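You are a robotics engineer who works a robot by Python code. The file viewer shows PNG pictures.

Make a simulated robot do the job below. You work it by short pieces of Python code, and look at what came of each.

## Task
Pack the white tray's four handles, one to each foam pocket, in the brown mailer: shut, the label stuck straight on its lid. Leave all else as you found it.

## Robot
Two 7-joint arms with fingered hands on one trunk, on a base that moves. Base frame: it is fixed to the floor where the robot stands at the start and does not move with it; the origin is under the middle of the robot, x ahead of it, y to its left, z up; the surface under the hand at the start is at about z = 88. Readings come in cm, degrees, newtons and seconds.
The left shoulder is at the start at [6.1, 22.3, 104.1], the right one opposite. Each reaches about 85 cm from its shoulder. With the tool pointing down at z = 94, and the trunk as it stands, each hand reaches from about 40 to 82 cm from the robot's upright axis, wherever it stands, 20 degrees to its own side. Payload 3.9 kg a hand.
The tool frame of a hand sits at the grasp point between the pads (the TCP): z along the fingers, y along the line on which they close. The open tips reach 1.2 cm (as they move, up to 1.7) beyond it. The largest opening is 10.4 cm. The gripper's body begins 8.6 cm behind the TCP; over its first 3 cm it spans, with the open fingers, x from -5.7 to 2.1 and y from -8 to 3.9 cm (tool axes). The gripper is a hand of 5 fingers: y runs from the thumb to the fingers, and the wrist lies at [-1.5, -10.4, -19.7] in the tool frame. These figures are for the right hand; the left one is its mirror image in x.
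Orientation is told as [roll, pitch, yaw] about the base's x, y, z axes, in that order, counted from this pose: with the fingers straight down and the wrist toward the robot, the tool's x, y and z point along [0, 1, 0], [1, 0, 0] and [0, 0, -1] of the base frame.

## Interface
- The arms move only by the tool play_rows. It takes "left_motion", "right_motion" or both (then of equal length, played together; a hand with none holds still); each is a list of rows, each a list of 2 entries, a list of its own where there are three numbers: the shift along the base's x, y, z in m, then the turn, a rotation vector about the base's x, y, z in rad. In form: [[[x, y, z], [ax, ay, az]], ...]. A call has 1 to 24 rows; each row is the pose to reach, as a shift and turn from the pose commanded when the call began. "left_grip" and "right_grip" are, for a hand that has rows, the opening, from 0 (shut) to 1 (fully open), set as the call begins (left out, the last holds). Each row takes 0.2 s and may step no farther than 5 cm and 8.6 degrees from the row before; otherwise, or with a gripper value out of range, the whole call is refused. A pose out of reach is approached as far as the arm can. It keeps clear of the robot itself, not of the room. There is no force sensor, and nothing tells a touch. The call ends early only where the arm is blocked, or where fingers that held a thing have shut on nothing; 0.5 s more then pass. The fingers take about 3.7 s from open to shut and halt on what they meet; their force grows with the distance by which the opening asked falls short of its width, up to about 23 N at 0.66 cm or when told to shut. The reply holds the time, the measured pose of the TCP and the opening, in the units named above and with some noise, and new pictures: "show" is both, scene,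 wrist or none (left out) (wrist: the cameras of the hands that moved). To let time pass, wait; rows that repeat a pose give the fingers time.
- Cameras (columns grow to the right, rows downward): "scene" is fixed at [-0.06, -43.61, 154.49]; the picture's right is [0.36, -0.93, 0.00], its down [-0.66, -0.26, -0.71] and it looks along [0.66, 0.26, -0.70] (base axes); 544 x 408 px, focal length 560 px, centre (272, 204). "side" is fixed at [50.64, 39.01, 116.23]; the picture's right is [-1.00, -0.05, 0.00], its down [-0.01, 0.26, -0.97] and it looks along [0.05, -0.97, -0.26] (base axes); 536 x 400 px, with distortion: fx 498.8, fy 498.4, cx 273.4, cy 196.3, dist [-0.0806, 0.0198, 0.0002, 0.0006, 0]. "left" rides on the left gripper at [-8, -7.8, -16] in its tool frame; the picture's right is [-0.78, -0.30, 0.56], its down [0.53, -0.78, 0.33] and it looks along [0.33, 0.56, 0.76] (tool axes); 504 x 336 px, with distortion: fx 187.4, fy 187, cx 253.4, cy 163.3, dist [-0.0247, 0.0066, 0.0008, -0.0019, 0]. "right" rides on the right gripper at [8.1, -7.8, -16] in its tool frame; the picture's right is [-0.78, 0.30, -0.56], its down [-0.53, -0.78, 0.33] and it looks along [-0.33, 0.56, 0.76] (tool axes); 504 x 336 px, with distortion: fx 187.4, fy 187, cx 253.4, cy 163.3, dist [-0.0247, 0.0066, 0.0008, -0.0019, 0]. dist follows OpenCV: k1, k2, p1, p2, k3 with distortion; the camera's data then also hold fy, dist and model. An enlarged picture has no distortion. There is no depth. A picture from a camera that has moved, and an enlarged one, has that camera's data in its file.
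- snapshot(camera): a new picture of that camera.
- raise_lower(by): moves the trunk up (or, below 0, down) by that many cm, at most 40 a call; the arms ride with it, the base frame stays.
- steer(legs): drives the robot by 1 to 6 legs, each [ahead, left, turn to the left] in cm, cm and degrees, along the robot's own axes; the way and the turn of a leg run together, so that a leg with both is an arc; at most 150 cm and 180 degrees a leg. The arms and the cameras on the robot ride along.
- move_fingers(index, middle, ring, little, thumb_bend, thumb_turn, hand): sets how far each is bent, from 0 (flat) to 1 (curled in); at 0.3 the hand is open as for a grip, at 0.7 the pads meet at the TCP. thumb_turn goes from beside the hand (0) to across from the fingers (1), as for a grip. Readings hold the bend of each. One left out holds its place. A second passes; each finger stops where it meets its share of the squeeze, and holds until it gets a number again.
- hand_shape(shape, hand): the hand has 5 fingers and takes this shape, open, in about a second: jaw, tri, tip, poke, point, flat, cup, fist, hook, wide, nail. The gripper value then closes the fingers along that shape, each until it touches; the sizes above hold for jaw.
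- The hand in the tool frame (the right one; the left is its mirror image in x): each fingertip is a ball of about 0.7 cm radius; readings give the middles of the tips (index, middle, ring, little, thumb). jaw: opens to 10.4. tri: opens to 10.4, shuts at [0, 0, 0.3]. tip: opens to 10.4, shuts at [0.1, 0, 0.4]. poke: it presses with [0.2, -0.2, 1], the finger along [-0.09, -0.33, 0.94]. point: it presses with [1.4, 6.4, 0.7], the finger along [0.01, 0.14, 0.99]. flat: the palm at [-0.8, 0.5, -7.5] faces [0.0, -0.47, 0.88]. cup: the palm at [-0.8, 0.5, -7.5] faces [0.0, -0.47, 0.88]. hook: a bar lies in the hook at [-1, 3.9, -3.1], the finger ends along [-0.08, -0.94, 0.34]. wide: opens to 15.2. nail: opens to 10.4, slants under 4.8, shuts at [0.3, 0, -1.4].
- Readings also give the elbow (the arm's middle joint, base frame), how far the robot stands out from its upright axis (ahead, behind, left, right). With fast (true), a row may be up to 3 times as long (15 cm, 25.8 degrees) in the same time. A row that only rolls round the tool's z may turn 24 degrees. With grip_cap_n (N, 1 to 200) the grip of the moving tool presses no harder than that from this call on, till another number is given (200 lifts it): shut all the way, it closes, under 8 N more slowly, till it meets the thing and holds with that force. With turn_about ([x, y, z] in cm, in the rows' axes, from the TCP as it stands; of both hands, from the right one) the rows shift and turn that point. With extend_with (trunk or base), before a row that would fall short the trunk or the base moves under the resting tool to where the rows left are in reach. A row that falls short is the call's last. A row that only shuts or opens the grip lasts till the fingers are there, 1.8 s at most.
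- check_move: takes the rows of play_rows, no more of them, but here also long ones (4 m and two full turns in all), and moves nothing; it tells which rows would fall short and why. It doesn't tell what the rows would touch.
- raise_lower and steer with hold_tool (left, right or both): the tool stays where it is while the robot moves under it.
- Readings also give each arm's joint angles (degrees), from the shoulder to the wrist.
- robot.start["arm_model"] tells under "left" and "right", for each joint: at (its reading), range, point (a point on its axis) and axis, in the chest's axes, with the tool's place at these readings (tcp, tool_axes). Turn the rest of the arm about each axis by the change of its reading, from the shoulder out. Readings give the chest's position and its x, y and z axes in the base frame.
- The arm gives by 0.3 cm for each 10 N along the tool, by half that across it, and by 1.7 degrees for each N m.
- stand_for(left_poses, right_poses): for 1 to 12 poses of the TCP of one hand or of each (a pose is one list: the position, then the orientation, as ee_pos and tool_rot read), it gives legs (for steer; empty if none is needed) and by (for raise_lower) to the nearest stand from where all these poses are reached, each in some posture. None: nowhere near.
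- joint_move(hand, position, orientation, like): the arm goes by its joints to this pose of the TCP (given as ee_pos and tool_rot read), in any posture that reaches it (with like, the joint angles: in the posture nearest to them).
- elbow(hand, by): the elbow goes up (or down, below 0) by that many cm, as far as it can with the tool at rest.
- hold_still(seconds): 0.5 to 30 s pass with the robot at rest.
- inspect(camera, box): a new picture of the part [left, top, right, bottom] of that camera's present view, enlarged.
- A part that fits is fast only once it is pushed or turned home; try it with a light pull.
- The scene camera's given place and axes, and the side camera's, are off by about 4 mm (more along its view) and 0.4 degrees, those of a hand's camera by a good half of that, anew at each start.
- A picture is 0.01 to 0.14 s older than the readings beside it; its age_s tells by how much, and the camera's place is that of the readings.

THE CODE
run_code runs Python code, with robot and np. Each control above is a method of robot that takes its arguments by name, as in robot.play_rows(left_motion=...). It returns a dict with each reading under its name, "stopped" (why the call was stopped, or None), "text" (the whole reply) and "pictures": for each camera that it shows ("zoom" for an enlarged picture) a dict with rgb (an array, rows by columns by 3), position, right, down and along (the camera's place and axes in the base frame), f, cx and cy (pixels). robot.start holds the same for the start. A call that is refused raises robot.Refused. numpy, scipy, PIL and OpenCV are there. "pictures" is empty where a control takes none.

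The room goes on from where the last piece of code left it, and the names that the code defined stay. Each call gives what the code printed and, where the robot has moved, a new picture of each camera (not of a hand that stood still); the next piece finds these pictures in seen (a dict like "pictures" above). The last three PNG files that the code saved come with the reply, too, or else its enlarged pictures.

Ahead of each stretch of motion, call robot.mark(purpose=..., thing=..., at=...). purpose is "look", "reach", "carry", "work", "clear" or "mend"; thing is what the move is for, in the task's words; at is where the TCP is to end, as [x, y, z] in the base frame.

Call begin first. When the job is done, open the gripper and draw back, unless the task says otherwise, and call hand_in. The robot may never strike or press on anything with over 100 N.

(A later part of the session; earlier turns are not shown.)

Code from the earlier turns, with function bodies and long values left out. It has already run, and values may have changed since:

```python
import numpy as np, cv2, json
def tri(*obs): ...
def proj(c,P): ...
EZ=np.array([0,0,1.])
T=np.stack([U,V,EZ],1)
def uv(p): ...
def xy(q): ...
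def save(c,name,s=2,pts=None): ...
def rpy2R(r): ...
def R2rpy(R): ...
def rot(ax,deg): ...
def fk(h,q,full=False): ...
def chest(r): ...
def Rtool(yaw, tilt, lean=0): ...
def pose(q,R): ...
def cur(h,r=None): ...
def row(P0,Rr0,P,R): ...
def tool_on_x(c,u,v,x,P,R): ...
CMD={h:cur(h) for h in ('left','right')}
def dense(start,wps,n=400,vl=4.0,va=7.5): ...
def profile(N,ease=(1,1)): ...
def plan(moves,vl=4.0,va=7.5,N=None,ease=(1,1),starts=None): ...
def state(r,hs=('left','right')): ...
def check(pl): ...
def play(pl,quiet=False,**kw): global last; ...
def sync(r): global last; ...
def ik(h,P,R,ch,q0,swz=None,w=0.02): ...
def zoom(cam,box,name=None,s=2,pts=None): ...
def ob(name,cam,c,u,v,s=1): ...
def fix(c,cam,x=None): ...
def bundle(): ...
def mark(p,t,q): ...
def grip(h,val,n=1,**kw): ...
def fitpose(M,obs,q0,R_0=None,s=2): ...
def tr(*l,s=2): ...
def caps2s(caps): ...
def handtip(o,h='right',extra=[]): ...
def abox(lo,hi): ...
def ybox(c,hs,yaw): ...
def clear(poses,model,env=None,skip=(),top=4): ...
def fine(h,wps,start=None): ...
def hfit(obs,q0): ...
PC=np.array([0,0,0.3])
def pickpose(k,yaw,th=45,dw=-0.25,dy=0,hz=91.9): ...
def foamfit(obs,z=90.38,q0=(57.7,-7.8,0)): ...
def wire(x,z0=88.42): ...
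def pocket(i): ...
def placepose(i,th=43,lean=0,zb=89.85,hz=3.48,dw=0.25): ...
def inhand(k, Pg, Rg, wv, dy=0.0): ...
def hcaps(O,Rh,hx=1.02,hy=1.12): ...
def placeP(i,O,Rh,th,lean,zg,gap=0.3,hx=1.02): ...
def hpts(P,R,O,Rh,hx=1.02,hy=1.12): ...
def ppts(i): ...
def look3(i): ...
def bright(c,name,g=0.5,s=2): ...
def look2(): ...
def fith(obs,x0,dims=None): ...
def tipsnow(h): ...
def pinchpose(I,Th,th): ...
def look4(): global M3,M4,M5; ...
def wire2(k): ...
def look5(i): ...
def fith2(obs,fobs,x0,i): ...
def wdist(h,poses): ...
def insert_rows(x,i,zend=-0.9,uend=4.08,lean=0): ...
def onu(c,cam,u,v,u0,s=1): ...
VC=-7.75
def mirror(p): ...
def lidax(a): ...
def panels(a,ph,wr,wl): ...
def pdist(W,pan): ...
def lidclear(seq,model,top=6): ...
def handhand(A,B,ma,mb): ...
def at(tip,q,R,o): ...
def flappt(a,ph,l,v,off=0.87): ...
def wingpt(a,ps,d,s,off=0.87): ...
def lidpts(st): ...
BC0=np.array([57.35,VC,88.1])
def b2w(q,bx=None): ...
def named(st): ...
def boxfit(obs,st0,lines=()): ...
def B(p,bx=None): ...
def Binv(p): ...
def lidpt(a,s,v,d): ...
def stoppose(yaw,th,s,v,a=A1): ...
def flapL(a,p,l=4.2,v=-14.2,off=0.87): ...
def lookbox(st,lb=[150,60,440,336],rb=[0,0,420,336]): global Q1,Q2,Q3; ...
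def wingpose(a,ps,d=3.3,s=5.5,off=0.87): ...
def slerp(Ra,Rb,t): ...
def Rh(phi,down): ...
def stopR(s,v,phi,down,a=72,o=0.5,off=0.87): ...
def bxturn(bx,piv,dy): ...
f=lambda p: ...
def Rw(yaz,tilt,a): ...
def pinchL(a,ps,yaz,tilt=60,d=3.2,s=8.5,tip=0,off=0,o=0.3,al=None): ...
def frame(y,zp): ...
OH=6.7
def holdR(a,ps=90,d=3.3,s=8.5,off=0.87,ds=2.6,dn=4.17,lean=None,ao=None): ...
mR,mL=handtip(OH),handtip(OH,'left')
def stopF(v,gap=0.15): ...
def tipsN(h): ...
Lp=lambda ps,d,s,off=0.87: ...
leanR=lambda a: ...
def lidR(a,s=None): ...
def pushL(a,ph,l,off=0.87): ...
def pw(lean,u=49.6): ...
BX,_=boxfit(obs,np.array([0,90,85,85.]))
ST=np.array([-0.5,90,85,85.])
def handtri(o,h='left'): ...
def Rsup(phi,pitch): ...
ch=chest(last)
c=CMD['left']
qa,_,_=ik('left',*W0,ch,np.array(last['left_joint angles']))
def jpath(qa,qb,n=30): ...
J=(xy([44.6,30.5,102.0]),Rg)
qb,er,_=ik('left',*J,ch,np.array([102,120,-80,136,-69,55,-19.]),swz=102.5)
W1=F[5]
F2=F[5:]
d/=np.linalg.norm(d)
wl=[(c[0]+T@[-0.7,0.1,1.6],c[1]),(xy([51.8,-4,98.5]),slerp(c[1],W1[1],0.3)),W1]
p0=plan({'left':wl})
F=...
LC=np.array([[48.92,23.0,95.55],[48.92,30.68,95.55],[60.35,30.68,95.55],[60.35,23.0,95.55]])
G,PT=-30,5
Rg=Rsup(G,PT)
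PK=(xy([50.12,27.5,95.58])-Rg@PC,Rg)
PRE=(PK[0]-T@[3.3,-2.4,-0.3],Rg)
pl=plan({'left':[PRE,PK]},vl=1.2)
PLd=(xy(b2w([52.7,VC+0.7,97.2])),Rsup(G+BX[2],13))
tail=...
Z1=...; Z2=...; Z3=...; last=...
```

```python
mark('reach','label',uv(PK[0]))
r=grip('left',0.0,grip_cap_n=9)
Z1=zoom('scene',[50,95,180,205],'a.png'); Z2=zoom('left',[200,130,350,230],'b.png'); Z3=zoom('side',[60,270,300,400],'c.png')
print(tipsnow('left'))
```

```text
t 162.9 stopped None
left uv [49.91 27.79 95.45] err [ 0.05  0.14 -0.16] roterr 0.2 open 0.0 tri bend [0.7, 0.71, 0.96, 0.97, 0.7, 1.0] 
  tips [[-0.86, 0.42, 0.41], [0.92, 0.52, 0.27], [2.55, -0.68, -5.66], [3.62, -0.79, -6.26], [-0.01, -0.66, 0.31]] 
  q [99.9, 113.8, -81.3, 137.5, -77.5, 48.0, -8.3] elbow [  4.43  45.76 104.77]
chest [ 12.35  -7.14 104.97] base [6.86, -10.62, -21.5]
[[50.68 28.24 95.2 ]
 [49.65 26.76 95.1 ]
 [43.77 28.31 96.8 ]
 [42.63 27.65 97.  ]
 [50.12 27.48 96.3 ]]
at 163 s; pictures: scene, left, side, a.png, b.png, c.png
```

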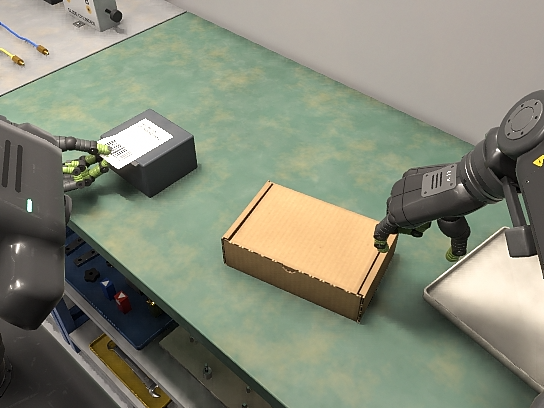

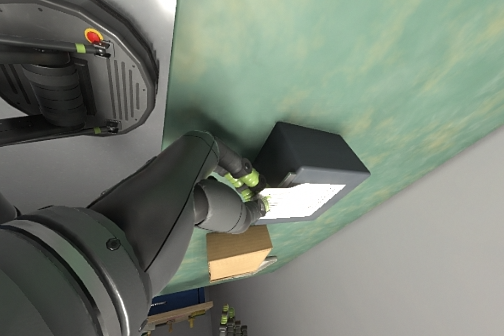

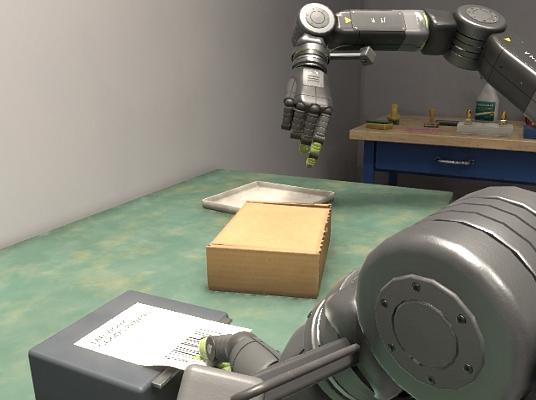

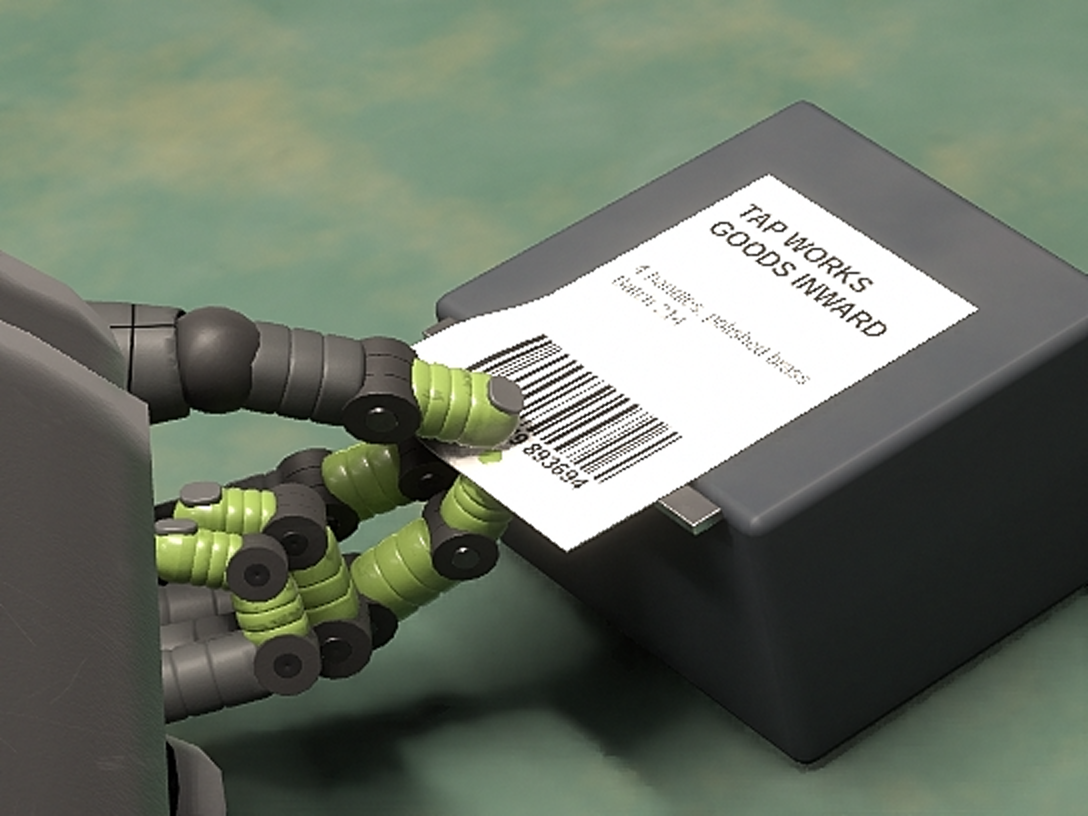

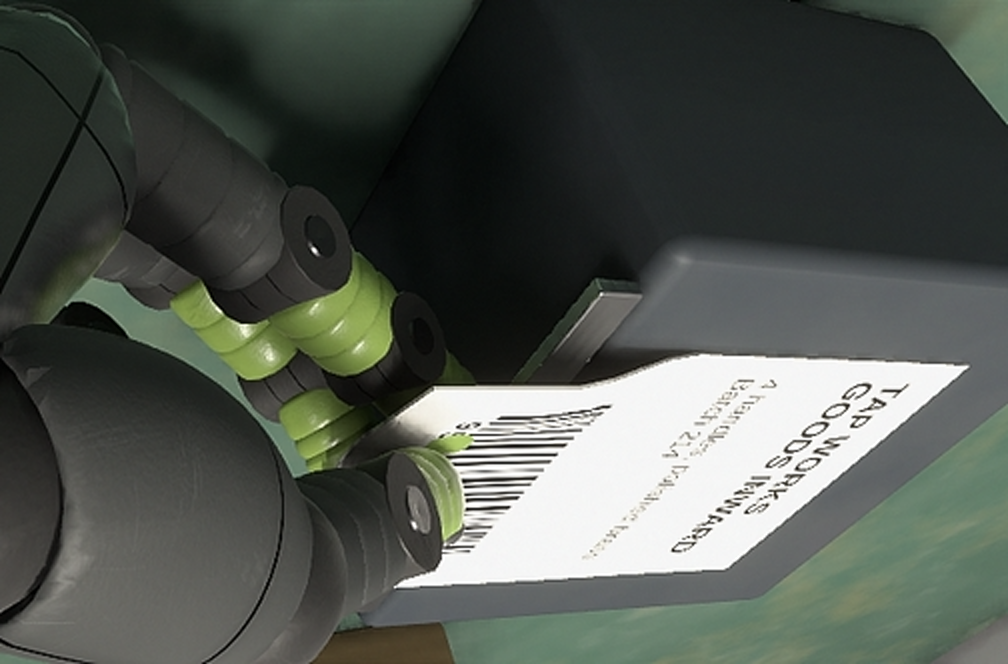

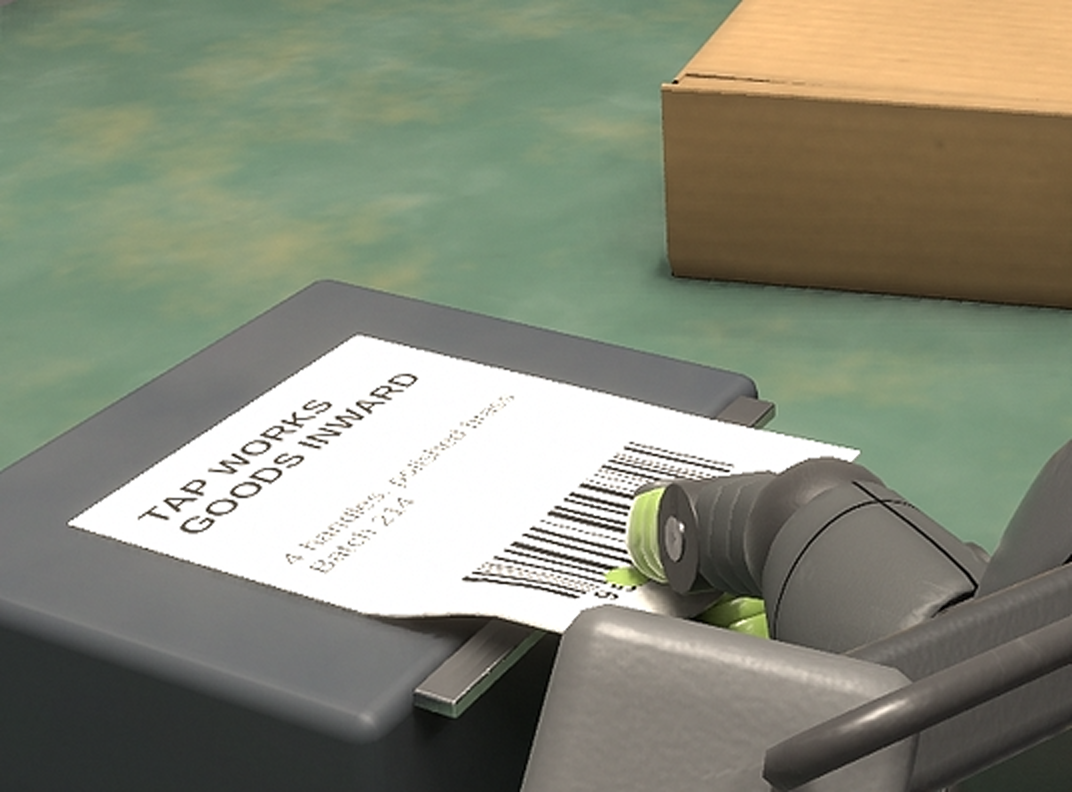

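```python
wl=[(PK[0]+T@[0.05,0,0.8],Rg),(PK[0]+T@[1.3,-0.1,3.8],Rg),(PK[0]+T@[2.9,-0.4,8.5],Rg)]
pl=plan({'left':wl},vl=1.1)
if check(pl):
    mark('carry','label',uv(wl[-1][0]))
    r=play(pl)
    Z1=zoom('scene',[60,60,210,180],'a.png'); Z2=zoom('left',[210,120,400,260],'b.png'); Z3=zoom('side',[0,150,300,400],'c.png')
    print(tipsnow('left'))
```

```text
10 rows: every row is in reach
t 165.2 stopped None
left uv [ 52.93  27.28 104.23] err [0.17 0.03 0.12] roterr 0.1 open 0.0 tri bend [0.66, 0.71, 1.0, 1.0, 0.72, 1.0] 
  tips [[-1.06, 0.73, 0.49], [0.91, 0.25, 0.18], [2.55, -0.34, -6.52], [3.72, -0.7, -7.03], [-0.28, -0.15, 0.03]] 
  q [102.7, 102.5, -64.9, 129.4, -72.1, 63.4, -0.1] elbow [ 10.57  47.44 104.76]
chest [ 12.36  -7.15 104.97] base [6.86, -10.62, -21.5]
[[ 53.67  28.02 103.3 ]
 [ 52.49  26.37 103.8 ]
 [ 45.92  28.3  105.1 ]
 [ 44.95  27.49 105.3 ]
 [ 52.97  27.32 104.3 ]]
at 165 s; pictures: scene, left, side, a.png, b.png, c.png
```

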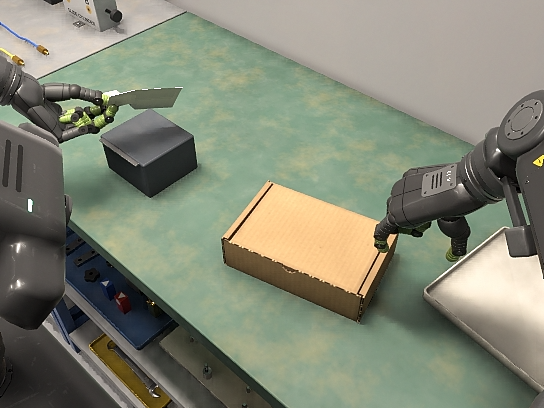

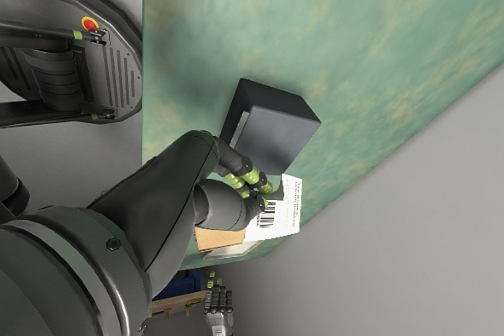

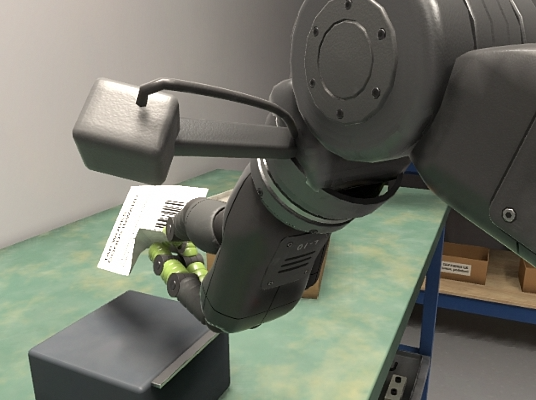

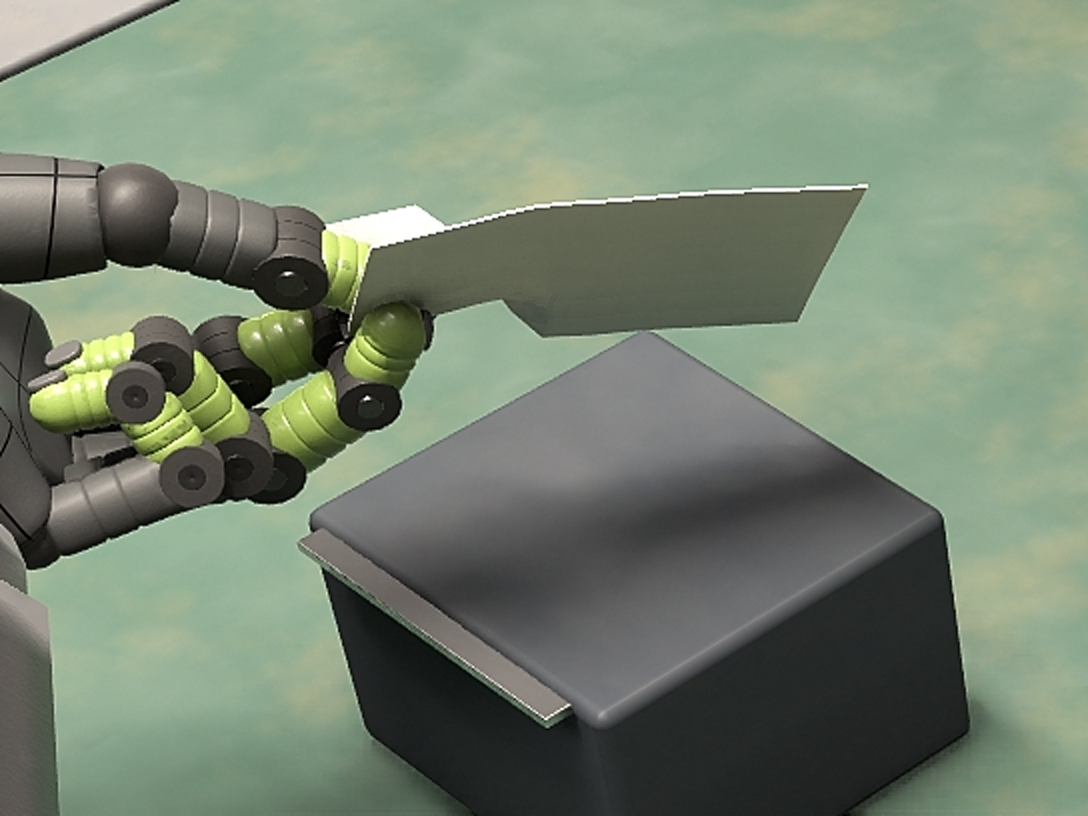

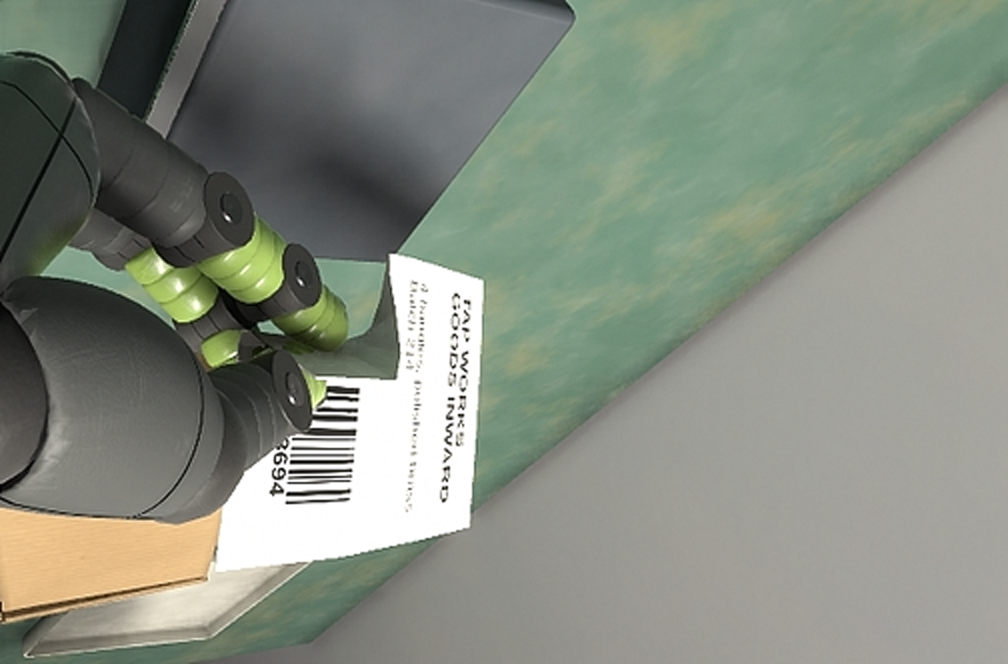

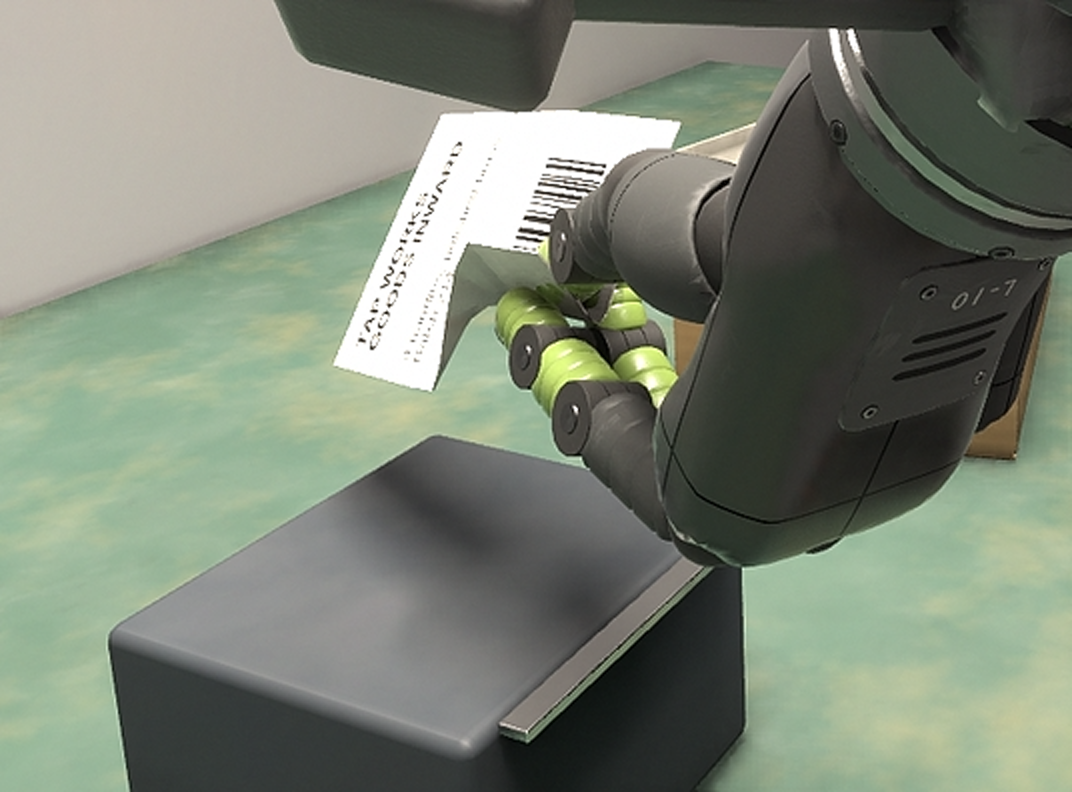

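```python
pts={'FR':((867,186),(470,527),(440,114)),'FL':((799,321),(483,281),(334,365)),'NR':((372,249),(217,571),(680,121)),'K1':((543,337),(390,254),(433,391)),'K2':((415,206),(397,379),(469,244))}
LP={}
for k,(a,b,c_) in pts.items():
    p,e=tr(('scene',Z1,*a),('left',Z2,*b),('side',Z3,*c_)); LP[k]=p; print(k,p.round(2),np.round(e,2),'tool',(CMD['left'][1].T@(xy(p)-CMD['left'][0])).round(2))
D=lambda a,b:np.linalg.norm(LP[a]-LP[b]).round(2)
print(D('FR','FL'),D('FR','NR'),D('FL','K1'),D('K1','K2'),D('FR','K1'))
n_=np.cross(LP['FL']-LP['FR'],LP['K1']-LP['FL']); print(n_/np.linalg.norm(n_))
print(last['text'])
z=zoom('right',[300,50,400,130],'a.png'); z=zoom('left',[235,160,305,215],'b.png'); z=zoom('side',[130,205,210,275],'c.png')
```

```text
FR [ 61.94  20.78 105.62] [0.01 0.01 0.01] tool [ 1.02 -2.48 11.01]
FL [62.58 25.14 99.47] [0.03 0.01 0.04] tool [-3.09  3.79  9.92]
NR [ 51.46  24.71 107.38] [0.   0.04 0.04] tool [ 2.85 -3.27 -0.14]
K1 [ 56.92  27.68 100.77] [0.02 0.03 0.06] tool [-2.45  3.03  3.66]
K2 [ 54.82  28.5  105.09] [0.06 0.03 0.08] tool [-2.11 -1.08  1.06]
7.57 11.32 6.34 4.87 9.81
[0.44 0.71 0.55]
time_s: 165.2
left_ee_pos: [59.24, 5.98, 104.23]
left_tool_rot: [0.2, 84.9, 128.6]
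left_opening: 0.0
left_shape: tri
left_bend: [0.66, 0.71, 1.0, 1.0, 0.72, 1.0]
left_fingertips: [[-1.06, 0.73, 0.49], [0.91, 0.25, 0.18], [2.55, -0.34, -6.52], [3.72, -0.7, -7.03], [-0.28, -0.15, 0.03]]
left_joint angles: [102.7, 102.5, -64.9, 129.4, -72.1, 63.4, -0.1]
left_elbow: [27.22, 40.27, 104.76]
right_ee_pos: [48.74, -43.93, 101.44]
right_tool_rot: [-9.8, 5.1, 96.8]
right_opening: 6.81
right_shape: tip
right_bend: [0.44, 0.93, 0.95, 0.96, 0.44, 1.0]
right_fingertips: [[-0.03, 4.06, 0.35], [-0.83, -0.35, -4.82], [-2.51, -0.7, -5.51], [-3.62, -0.89, -6.13], [-0.01, -4.2, 0.29]]
right_joint angles: [-39.6, 143.8, 56.8, 80.1, -26.5, 78.4, 89.1]
right_elbow: [17.99, -57.95, 121.11]
left joints allow a turn about the tool's z of: [40.0, -220.0]
trunk travel left (down, up): [-16.7, 22.4]
robot x, y, heading: [6.86, -10.62, -21.5]
stands out: [59.2, 42.6, 61.6, 48.2]
chest position: [8.88, -11.18, 104.97]
chest axes: [[0.9173, -0.3563, -0.1778], [0.3619, 0.9322, -0.0009], [0.1661, -0.0635, 0.9841]]
at 165 s; pictures: a.png, b.png, c.png
```

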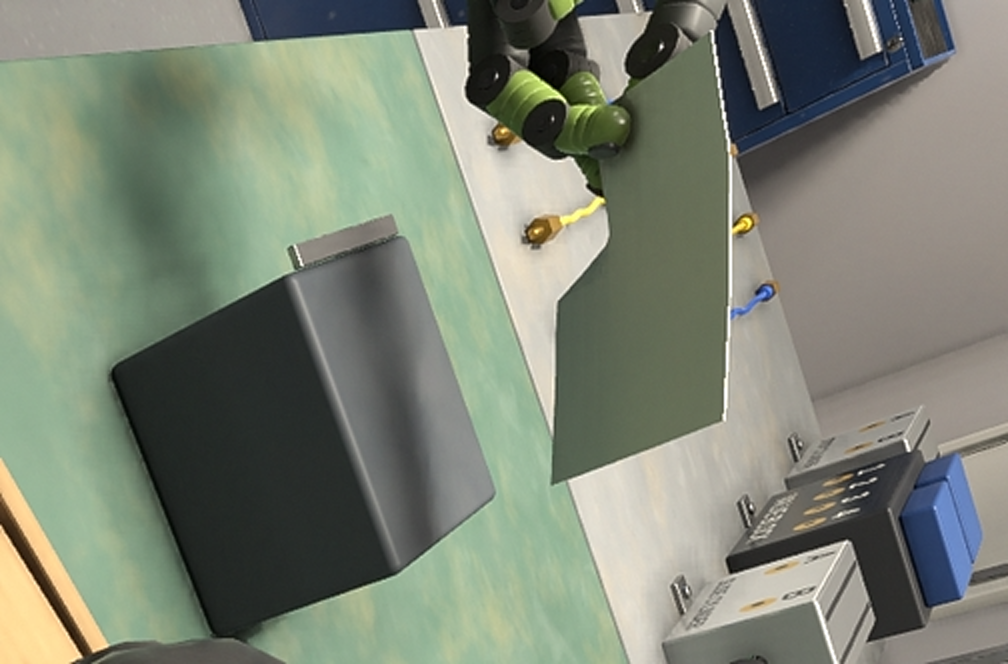

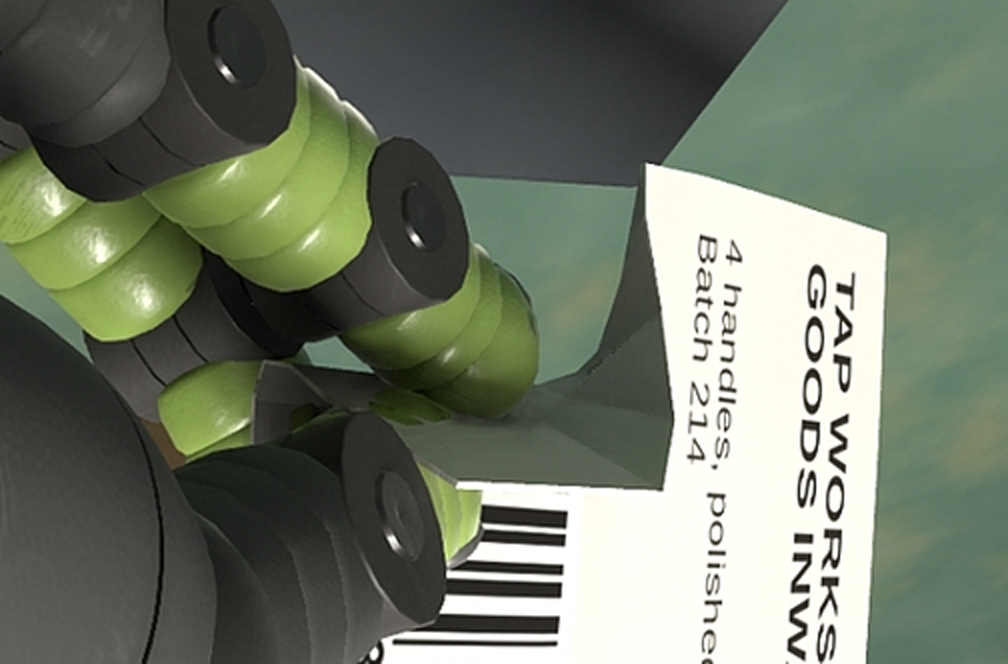

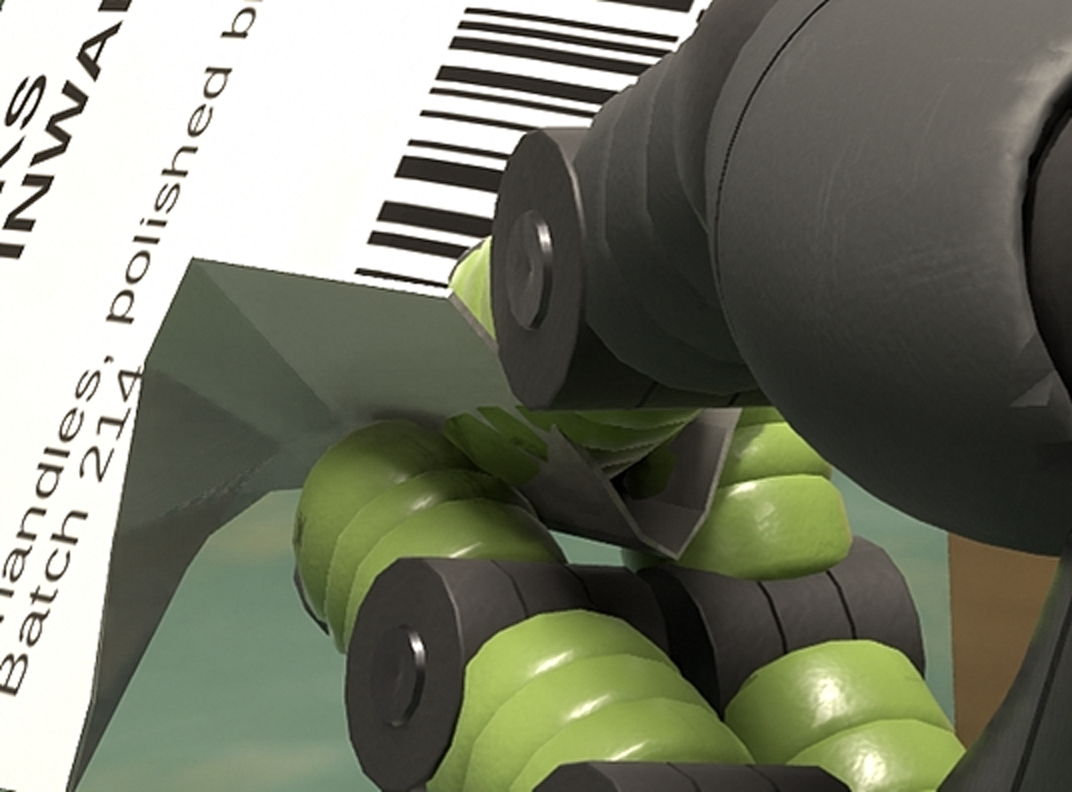

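```python
def labframe(LP,pose):
    w=LP['FL']-LP['FR']; w/=np.linalg.norm(w); e=LP['FL']-LP['K1']; e=e-(e@w)*w; e/=np.linalg.norm(e)
    P,R=pose; return R.T@(xy((LP['FL']+LP['FR'])/2)-P),R.T@T@np.stack([e,w,np.cross(e,w)],1)
Lo,LR=labframe(LP,CMD['left']); print(Lo,LR)
def labpose(p,h=0,uf=63.15,dv=0):
    R=T@rot(np.array([0,1.,0]),p)@LR.T; return B((xy([uf,VC+dv,94.3+h])-R@Lo,R))
mT=handtri(-0.6)
for p in (14,18,24):
    E=labpose(p); print(p,uv(E[0]),uv(E[0]+E[1]@[1.5,-10.4,-19.7]),wdist('left',[E]))
    lidclear([(Binv(E),ST)],mT,4)
    c=CMD['left']; H=labpose(p,3)
    pl=plan({'left':[(xy([58,10,106]),slerp(c[1],E[1],0.5)),H,E]}); check(pl)
    q=np.array(last['left_joint angles']); ch=chest(last)
    for k,pp in enumerate(pl['left']):
        q,er,pts_=ik('left',*pp,ch,q)
    print('   ',q.round(0),round(er,2),uv(pts_[3]).round(0))
```

```text
[-1.03  0.65 10.47] [[-0.09 -0.54 -0.83]
 [ 0.11  0.83 -0.55]
 [ 0.99 -0.14 -0.02]]
14 [55.62 -8.25 96.55] [ 38.7  -19.1  106.26] [41.]
[('lid', (0.26, 'mmid', 0)), ('flap', (0.26, 'mmid', 0)), ('front', (0.27, 'mmid', 0)), ('table', (3.64, 'curl', 0))]
12 rows: every row is in reach
    [ 127.  -10. -106.  106.  -97.  114.   78.] 0.0 [ 45.   8. 118.]
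18 [55.8  -8.21 97.26] [ 39.58 -18.89 108.28] [42.]
[('front', (0.67, 'curl', 0)), ('lid', (0.94, 'curl', 0)), ('flap', (0.94, 'curl', 0)), ('table', (4.72, 'curl', 0))]
12 rows: every row is in reach
    [ 127.   -8. -103.  104.  -95.  114.   74.] 0.0 [ 45.   9. 119.]
24 [56.15 -8.12 98.3 ] [ 41.15 -18.51 111.17] [43.]
[('front', (1.49, 'curl', 0)), ('lid', (1.68, 'curl', 0)), ('flap', (1.68, 'curl', 0)), ('table', (6.36, 'curl', 0))]
12 rows: every row is in reach
    [ 127.   -5. -100.  102.  -92.  114.   68.] 0.0 [ 45.  11. 119.]
at 165 s; pictures: scene, side
```

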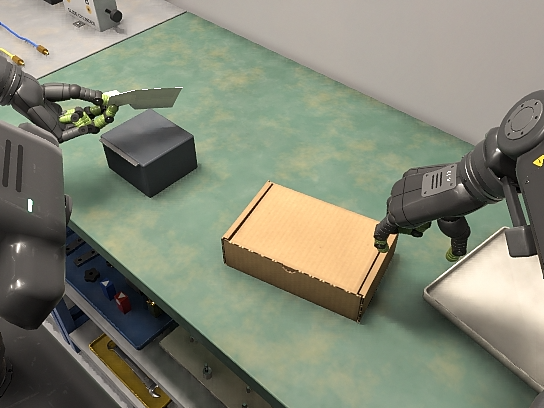

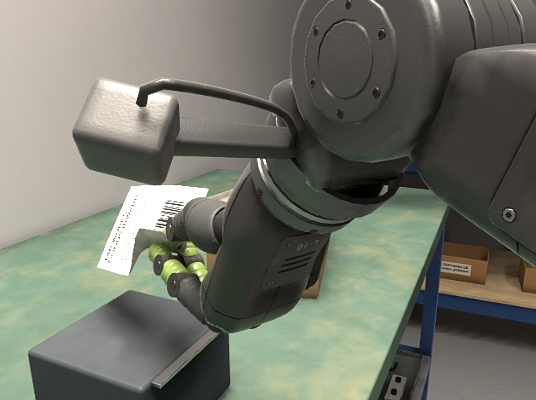

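```python
def pressR(u,v,h=0,el=25,lean=0.1):
    e=np.radians(el); R=frame([0,np.cos(e),np.sin(e)],[lean,np.sin(e),-np.cos(e)]); return at(1,np.array([u,VC+v,94.27+0.7+h]),R,OH)
for el in (10,20,30):
    P_=[pressR(62.2,v,el=el) for v in (-2.8,0,2.8)]+[pressR(59.5,0,el=el)]
    lidclear([(p,ST) for p in P_],mR,3); handhand([B(p) for p in P_],[labpose(16)]*4,mR,mT)
    print([uv(p[0]+p[1]@[0,-4.1,.3]).round(1) for p in P_][:3]); check({'right':[B(p) for p in P_]})
E=labpose(16); c=CMD['left']; H=labpose(16,4.5)
pl=plan({'left':[(xy([58,10,106]),slerp(c[1],E[1],0.5)),H]},vl=3.2,va=6.5)
ub=xy(b2w(BC0+[1,0,0]))-xy(b2w(BC0)); vb=np.cross(EZ,ub)
check({'left':pl['left']+[E,(E[0]-3*ub-[0,0,0.5],E[1]),(E[0]-5*ub-[0,0,1],E[1])]}); print(wdist('left',pl['left']))
handhand(pl['left'],[CMD['right']]*30,mT,mR)
```

```text
[('rwall', (-0.92, 'ttip', 0)), ('lid', (-0.83, 'ttip', 3)), ('wR', (0.19, 'ttip', 0))]
hand-hand (4.3, 'iprox', 'itip', 3)
[array([ 62.2, -18.5,  93.6]), array([ 62.2, -15.7,  93.6]), array([ 62.2, -12.9,  93.6])]
4 rows: right hand would fall short: row 1, 2, 3 (row 1: joint 1, 2 at its end (1 is at the shoulder); short by 2.3 cm and 3.0 degrees; another posture of the arm reaches the last pose; with extend_with the robot looks for a place from which the rows are in reach)
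[('rwall', (-1.07, 'ttip', 0)), ('lid', (-0.98, 'tprox', 2)), ('wR', (-0.27, 'ttip', 0))]
hand-hand (4.4, 'imid', 'itip', 3)
[array([ 62.2, -18.2,  92.2]), array([ 62.2, -15.4,  92.2]), array([ 62.2, -12.6,  92.2])]
4 rows: right hand would fall short: row 2, 3 (row 2: joint 1, 2 at its end (1 is at the shoulder); short by 2.4 cm and 0.0 degrees; another posture of the arm reaches the last pose; with extend_with the robot looks for a place from which the rows are in reach)
[('rwall', (-1.13, 'ttip', 0)), ('lid', (-1.07, 'tprox', 1)), ('wR', (-0.68, 'ttip', 0))]
hand-hand (4.5, 'imid', 'itip', 3)
[array([ 62.2, -17.6,  91. ]), array([ 62.2, -14.8,  91. ]), array([ 62.2, -12. ,  91. ])]
4 rows: right hand would fall short: row 2, 3 (row 2: joint 1, 2 at its end (1 is at the shoulder); short by 1.0 cm and 0.0 degrees; another posture of the arm reaches the last pose; with extend_with the robot looks for a place from which the rows are in reach)
17 rows: every row is in reach
[30. 29. 28. 28. 28. 29. 30. 31. 33. 35. 37. 39. 41. 42.]
hand-hand (8.8, 'tprox', 'iprox', 13)
at 165 s; pictures: scene, side
```

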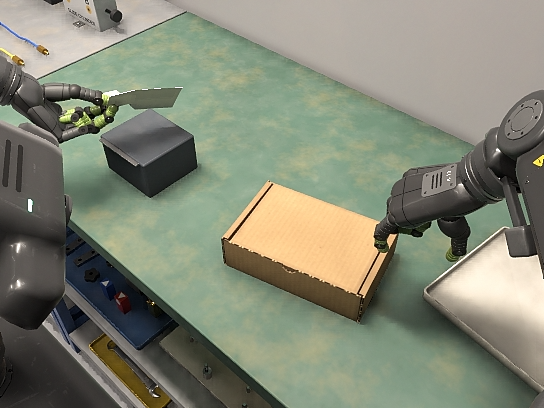

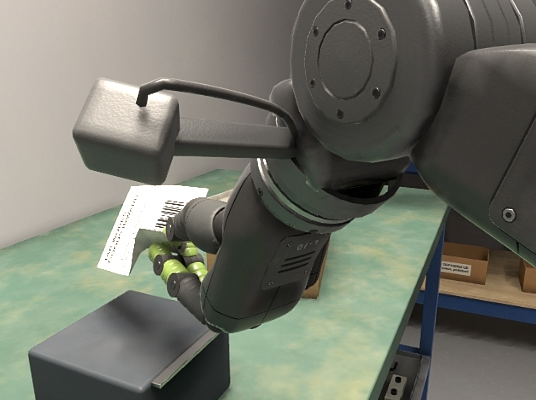

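```python
def pressR(u,v,h=0,yaz=0,tilt=37): return at(0,np.array([u,VC+v,94.27+0.72+h]),Rtool(yaz,-tilt),0.4)
mRc=handtip(0.4)
for yaz in (-20,-10,0,15):
    P_=[pressR(61.7,0,2,yaz)]+[pressR(61.7,v,0,yaz) for v in (0,2.7,-2.7)]
    print(yaz,uv(B(P_[2])[0]+B(P_[2])[1]@[-1.5,-10.4,-19.7]))
    lidclear([(p,ST) for p in P_],mRc,3); handhand([B(p) for p in P_],[labpose(16)]*4,mRc,mT); check({'right':[B(p) for p in P_]})
```

```text
-20 [ 51.84 -15.94 110.08]
[('lid', (0.04, 'itip', 1)), ('wR', (0.91, 'curl', 3)), ('back', (1.05, 'itip', 1))]
hand-hand (2.0, 'wrist', 'wrist', 2)
4 rows: right hand would fall short: row 1, 2, 3, 4 (row 1: joint 2, 7 at its end (1 is at the shoulder); short by 5.7 cm and 43.0 degrees; another posture of the arm reaches the last pose; with extend_with the robot looks for a place from which the rows are in reach)
-10 [ 54.1  -17.82 110.08]
[('lid', (0.04, 'itip', 1)), ('wR', (0.93, 'curl', 3)), ('back', (1.01, 'itip', 3))]
hand-hand (3.6, 'tbase', 'itip', 2)
4 rows: right hand would fall short: row 1, 2, 3, 4 (row 1: joint 2, 7 at its end (1 is at the shoulder); short by 4.9 cm and 35.0 degrees; another posture of the arm reaches the last pose; with extend_with the robot looks for a place from which the rows are in reach)
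0 [ 56.66 -19.27 110.08]
[('lid', (0.04, 'itip', 1)), ('back', (0.98, 'itip', 3)), ('wR', (1.14, 'curl', 3))]
hand-hand (4.2, 'tbase', 'itip', 2)
4 rows: right hand would fall short: row 1, 2, 3, 4 (row 1: joint 2, 7 at its end (1 is at the shoulder); short by 4.1 cm and 26.0 degrees; another posture of the arm reaches the last pose; with extend_with the robot looks for a place from which the rows are in reach)
15 [ 60.86 -20.56 110.08]
[('lid', (0.04, 'itip', 1)), ('back', (0.98, 'itip', 3)), ('wR', (1.6, 'curl', 3))]
hand-hand (4.9, 'tprox', 'itip', 2)
4 rows: right hand would fall short: row 1, 2, 3, 4 (row 1: joint 2, 7 at its end (1 is at the shoulder); short by 2.9 cm and 16.0 degrees; another posture of the arm reaches the last pose; with extend_with the robot looks for a place from which the rows are in reach)
at 165 s; pictures: scene, side
```

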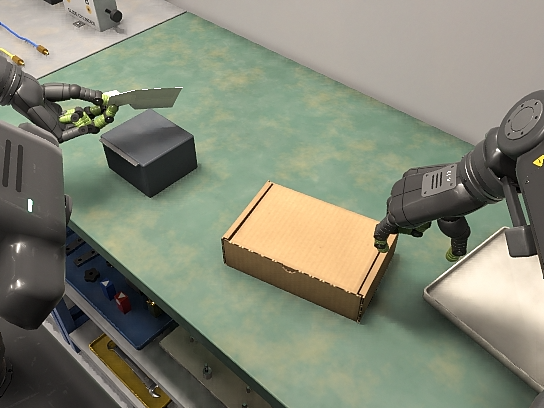

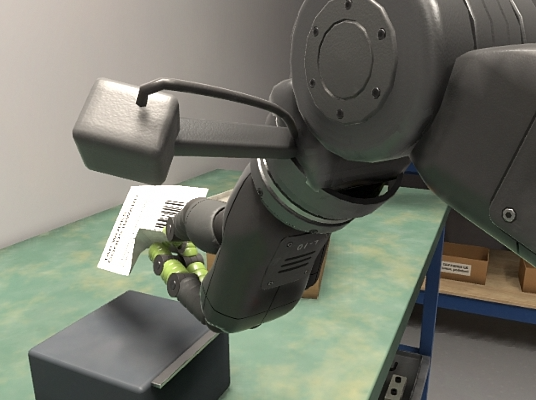

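```python
mark('reach','label',b2w([61,VC-10,98]))
last=robot.hand_shape(shape='flat',hand='right'); state(last)
print(tipsnow('right'))
z=zoom('scene',[320,150,500,290],'a.png'); z=zoom('side',[250,40,400,180],'b.png'); z=zoom('right',[190,80,420,280],'c.png')
```

```text
t 166.1 stopped None
left uv [ 52.92  27.27 104.19] err [0.16 0.02 0.08] roterr 0.1 open 0.0 tri bend [0.66, 0.71, 1.0, 1.0, 0.73, 1.0] 
  tips [[-1.06, 0.73, 0.49], [0.91, 0.25, 0.18], [2.55, -0.34, -6.52], [3.72, -0.7, -7.03], [-0.28, -0.15, 0.03]] 
  q [102.6, 102.5, -65.0, 129.4, -72.1, 63.3, -0.1] elbow [ 10.57  47.44 104.76]
right uv [ 61.43 -23.01 101.45] err [-0.16  0.24  0.13] roterr 0.2 open 9.61 flat bend [0.06, 0.06, 0.04, 0.16, 0.33, 0.12] 
  tips [[0.99, 9.11, -1.9], [-1.13, 9.97, -1.23], [-3.22, 9.32, -1.95], [-5.63, 6.6, -2.73], [4.94, 5.17, -4.61]] 
  q [-39.6, 143.8, 56.8, 80.1, -26.4, 78.4, 89.1] elbow [ 37.98 -47.32 121.11]
chest [ 12.35  -7.14 104.97] base [6.86, -10.62, -21.5]
[[ 55.94 -15.69 102.2 ]
 [ 57.53 -13.99 101.8 ]
 [ 59.5  -13.53 102.9 ]
 [ 62.67 -14.76 104.4 ]
 [ 54.   -20.86 104.5 ]]
at 166 s; pictures: scene, right, side, a.png, b.png, c.png
```

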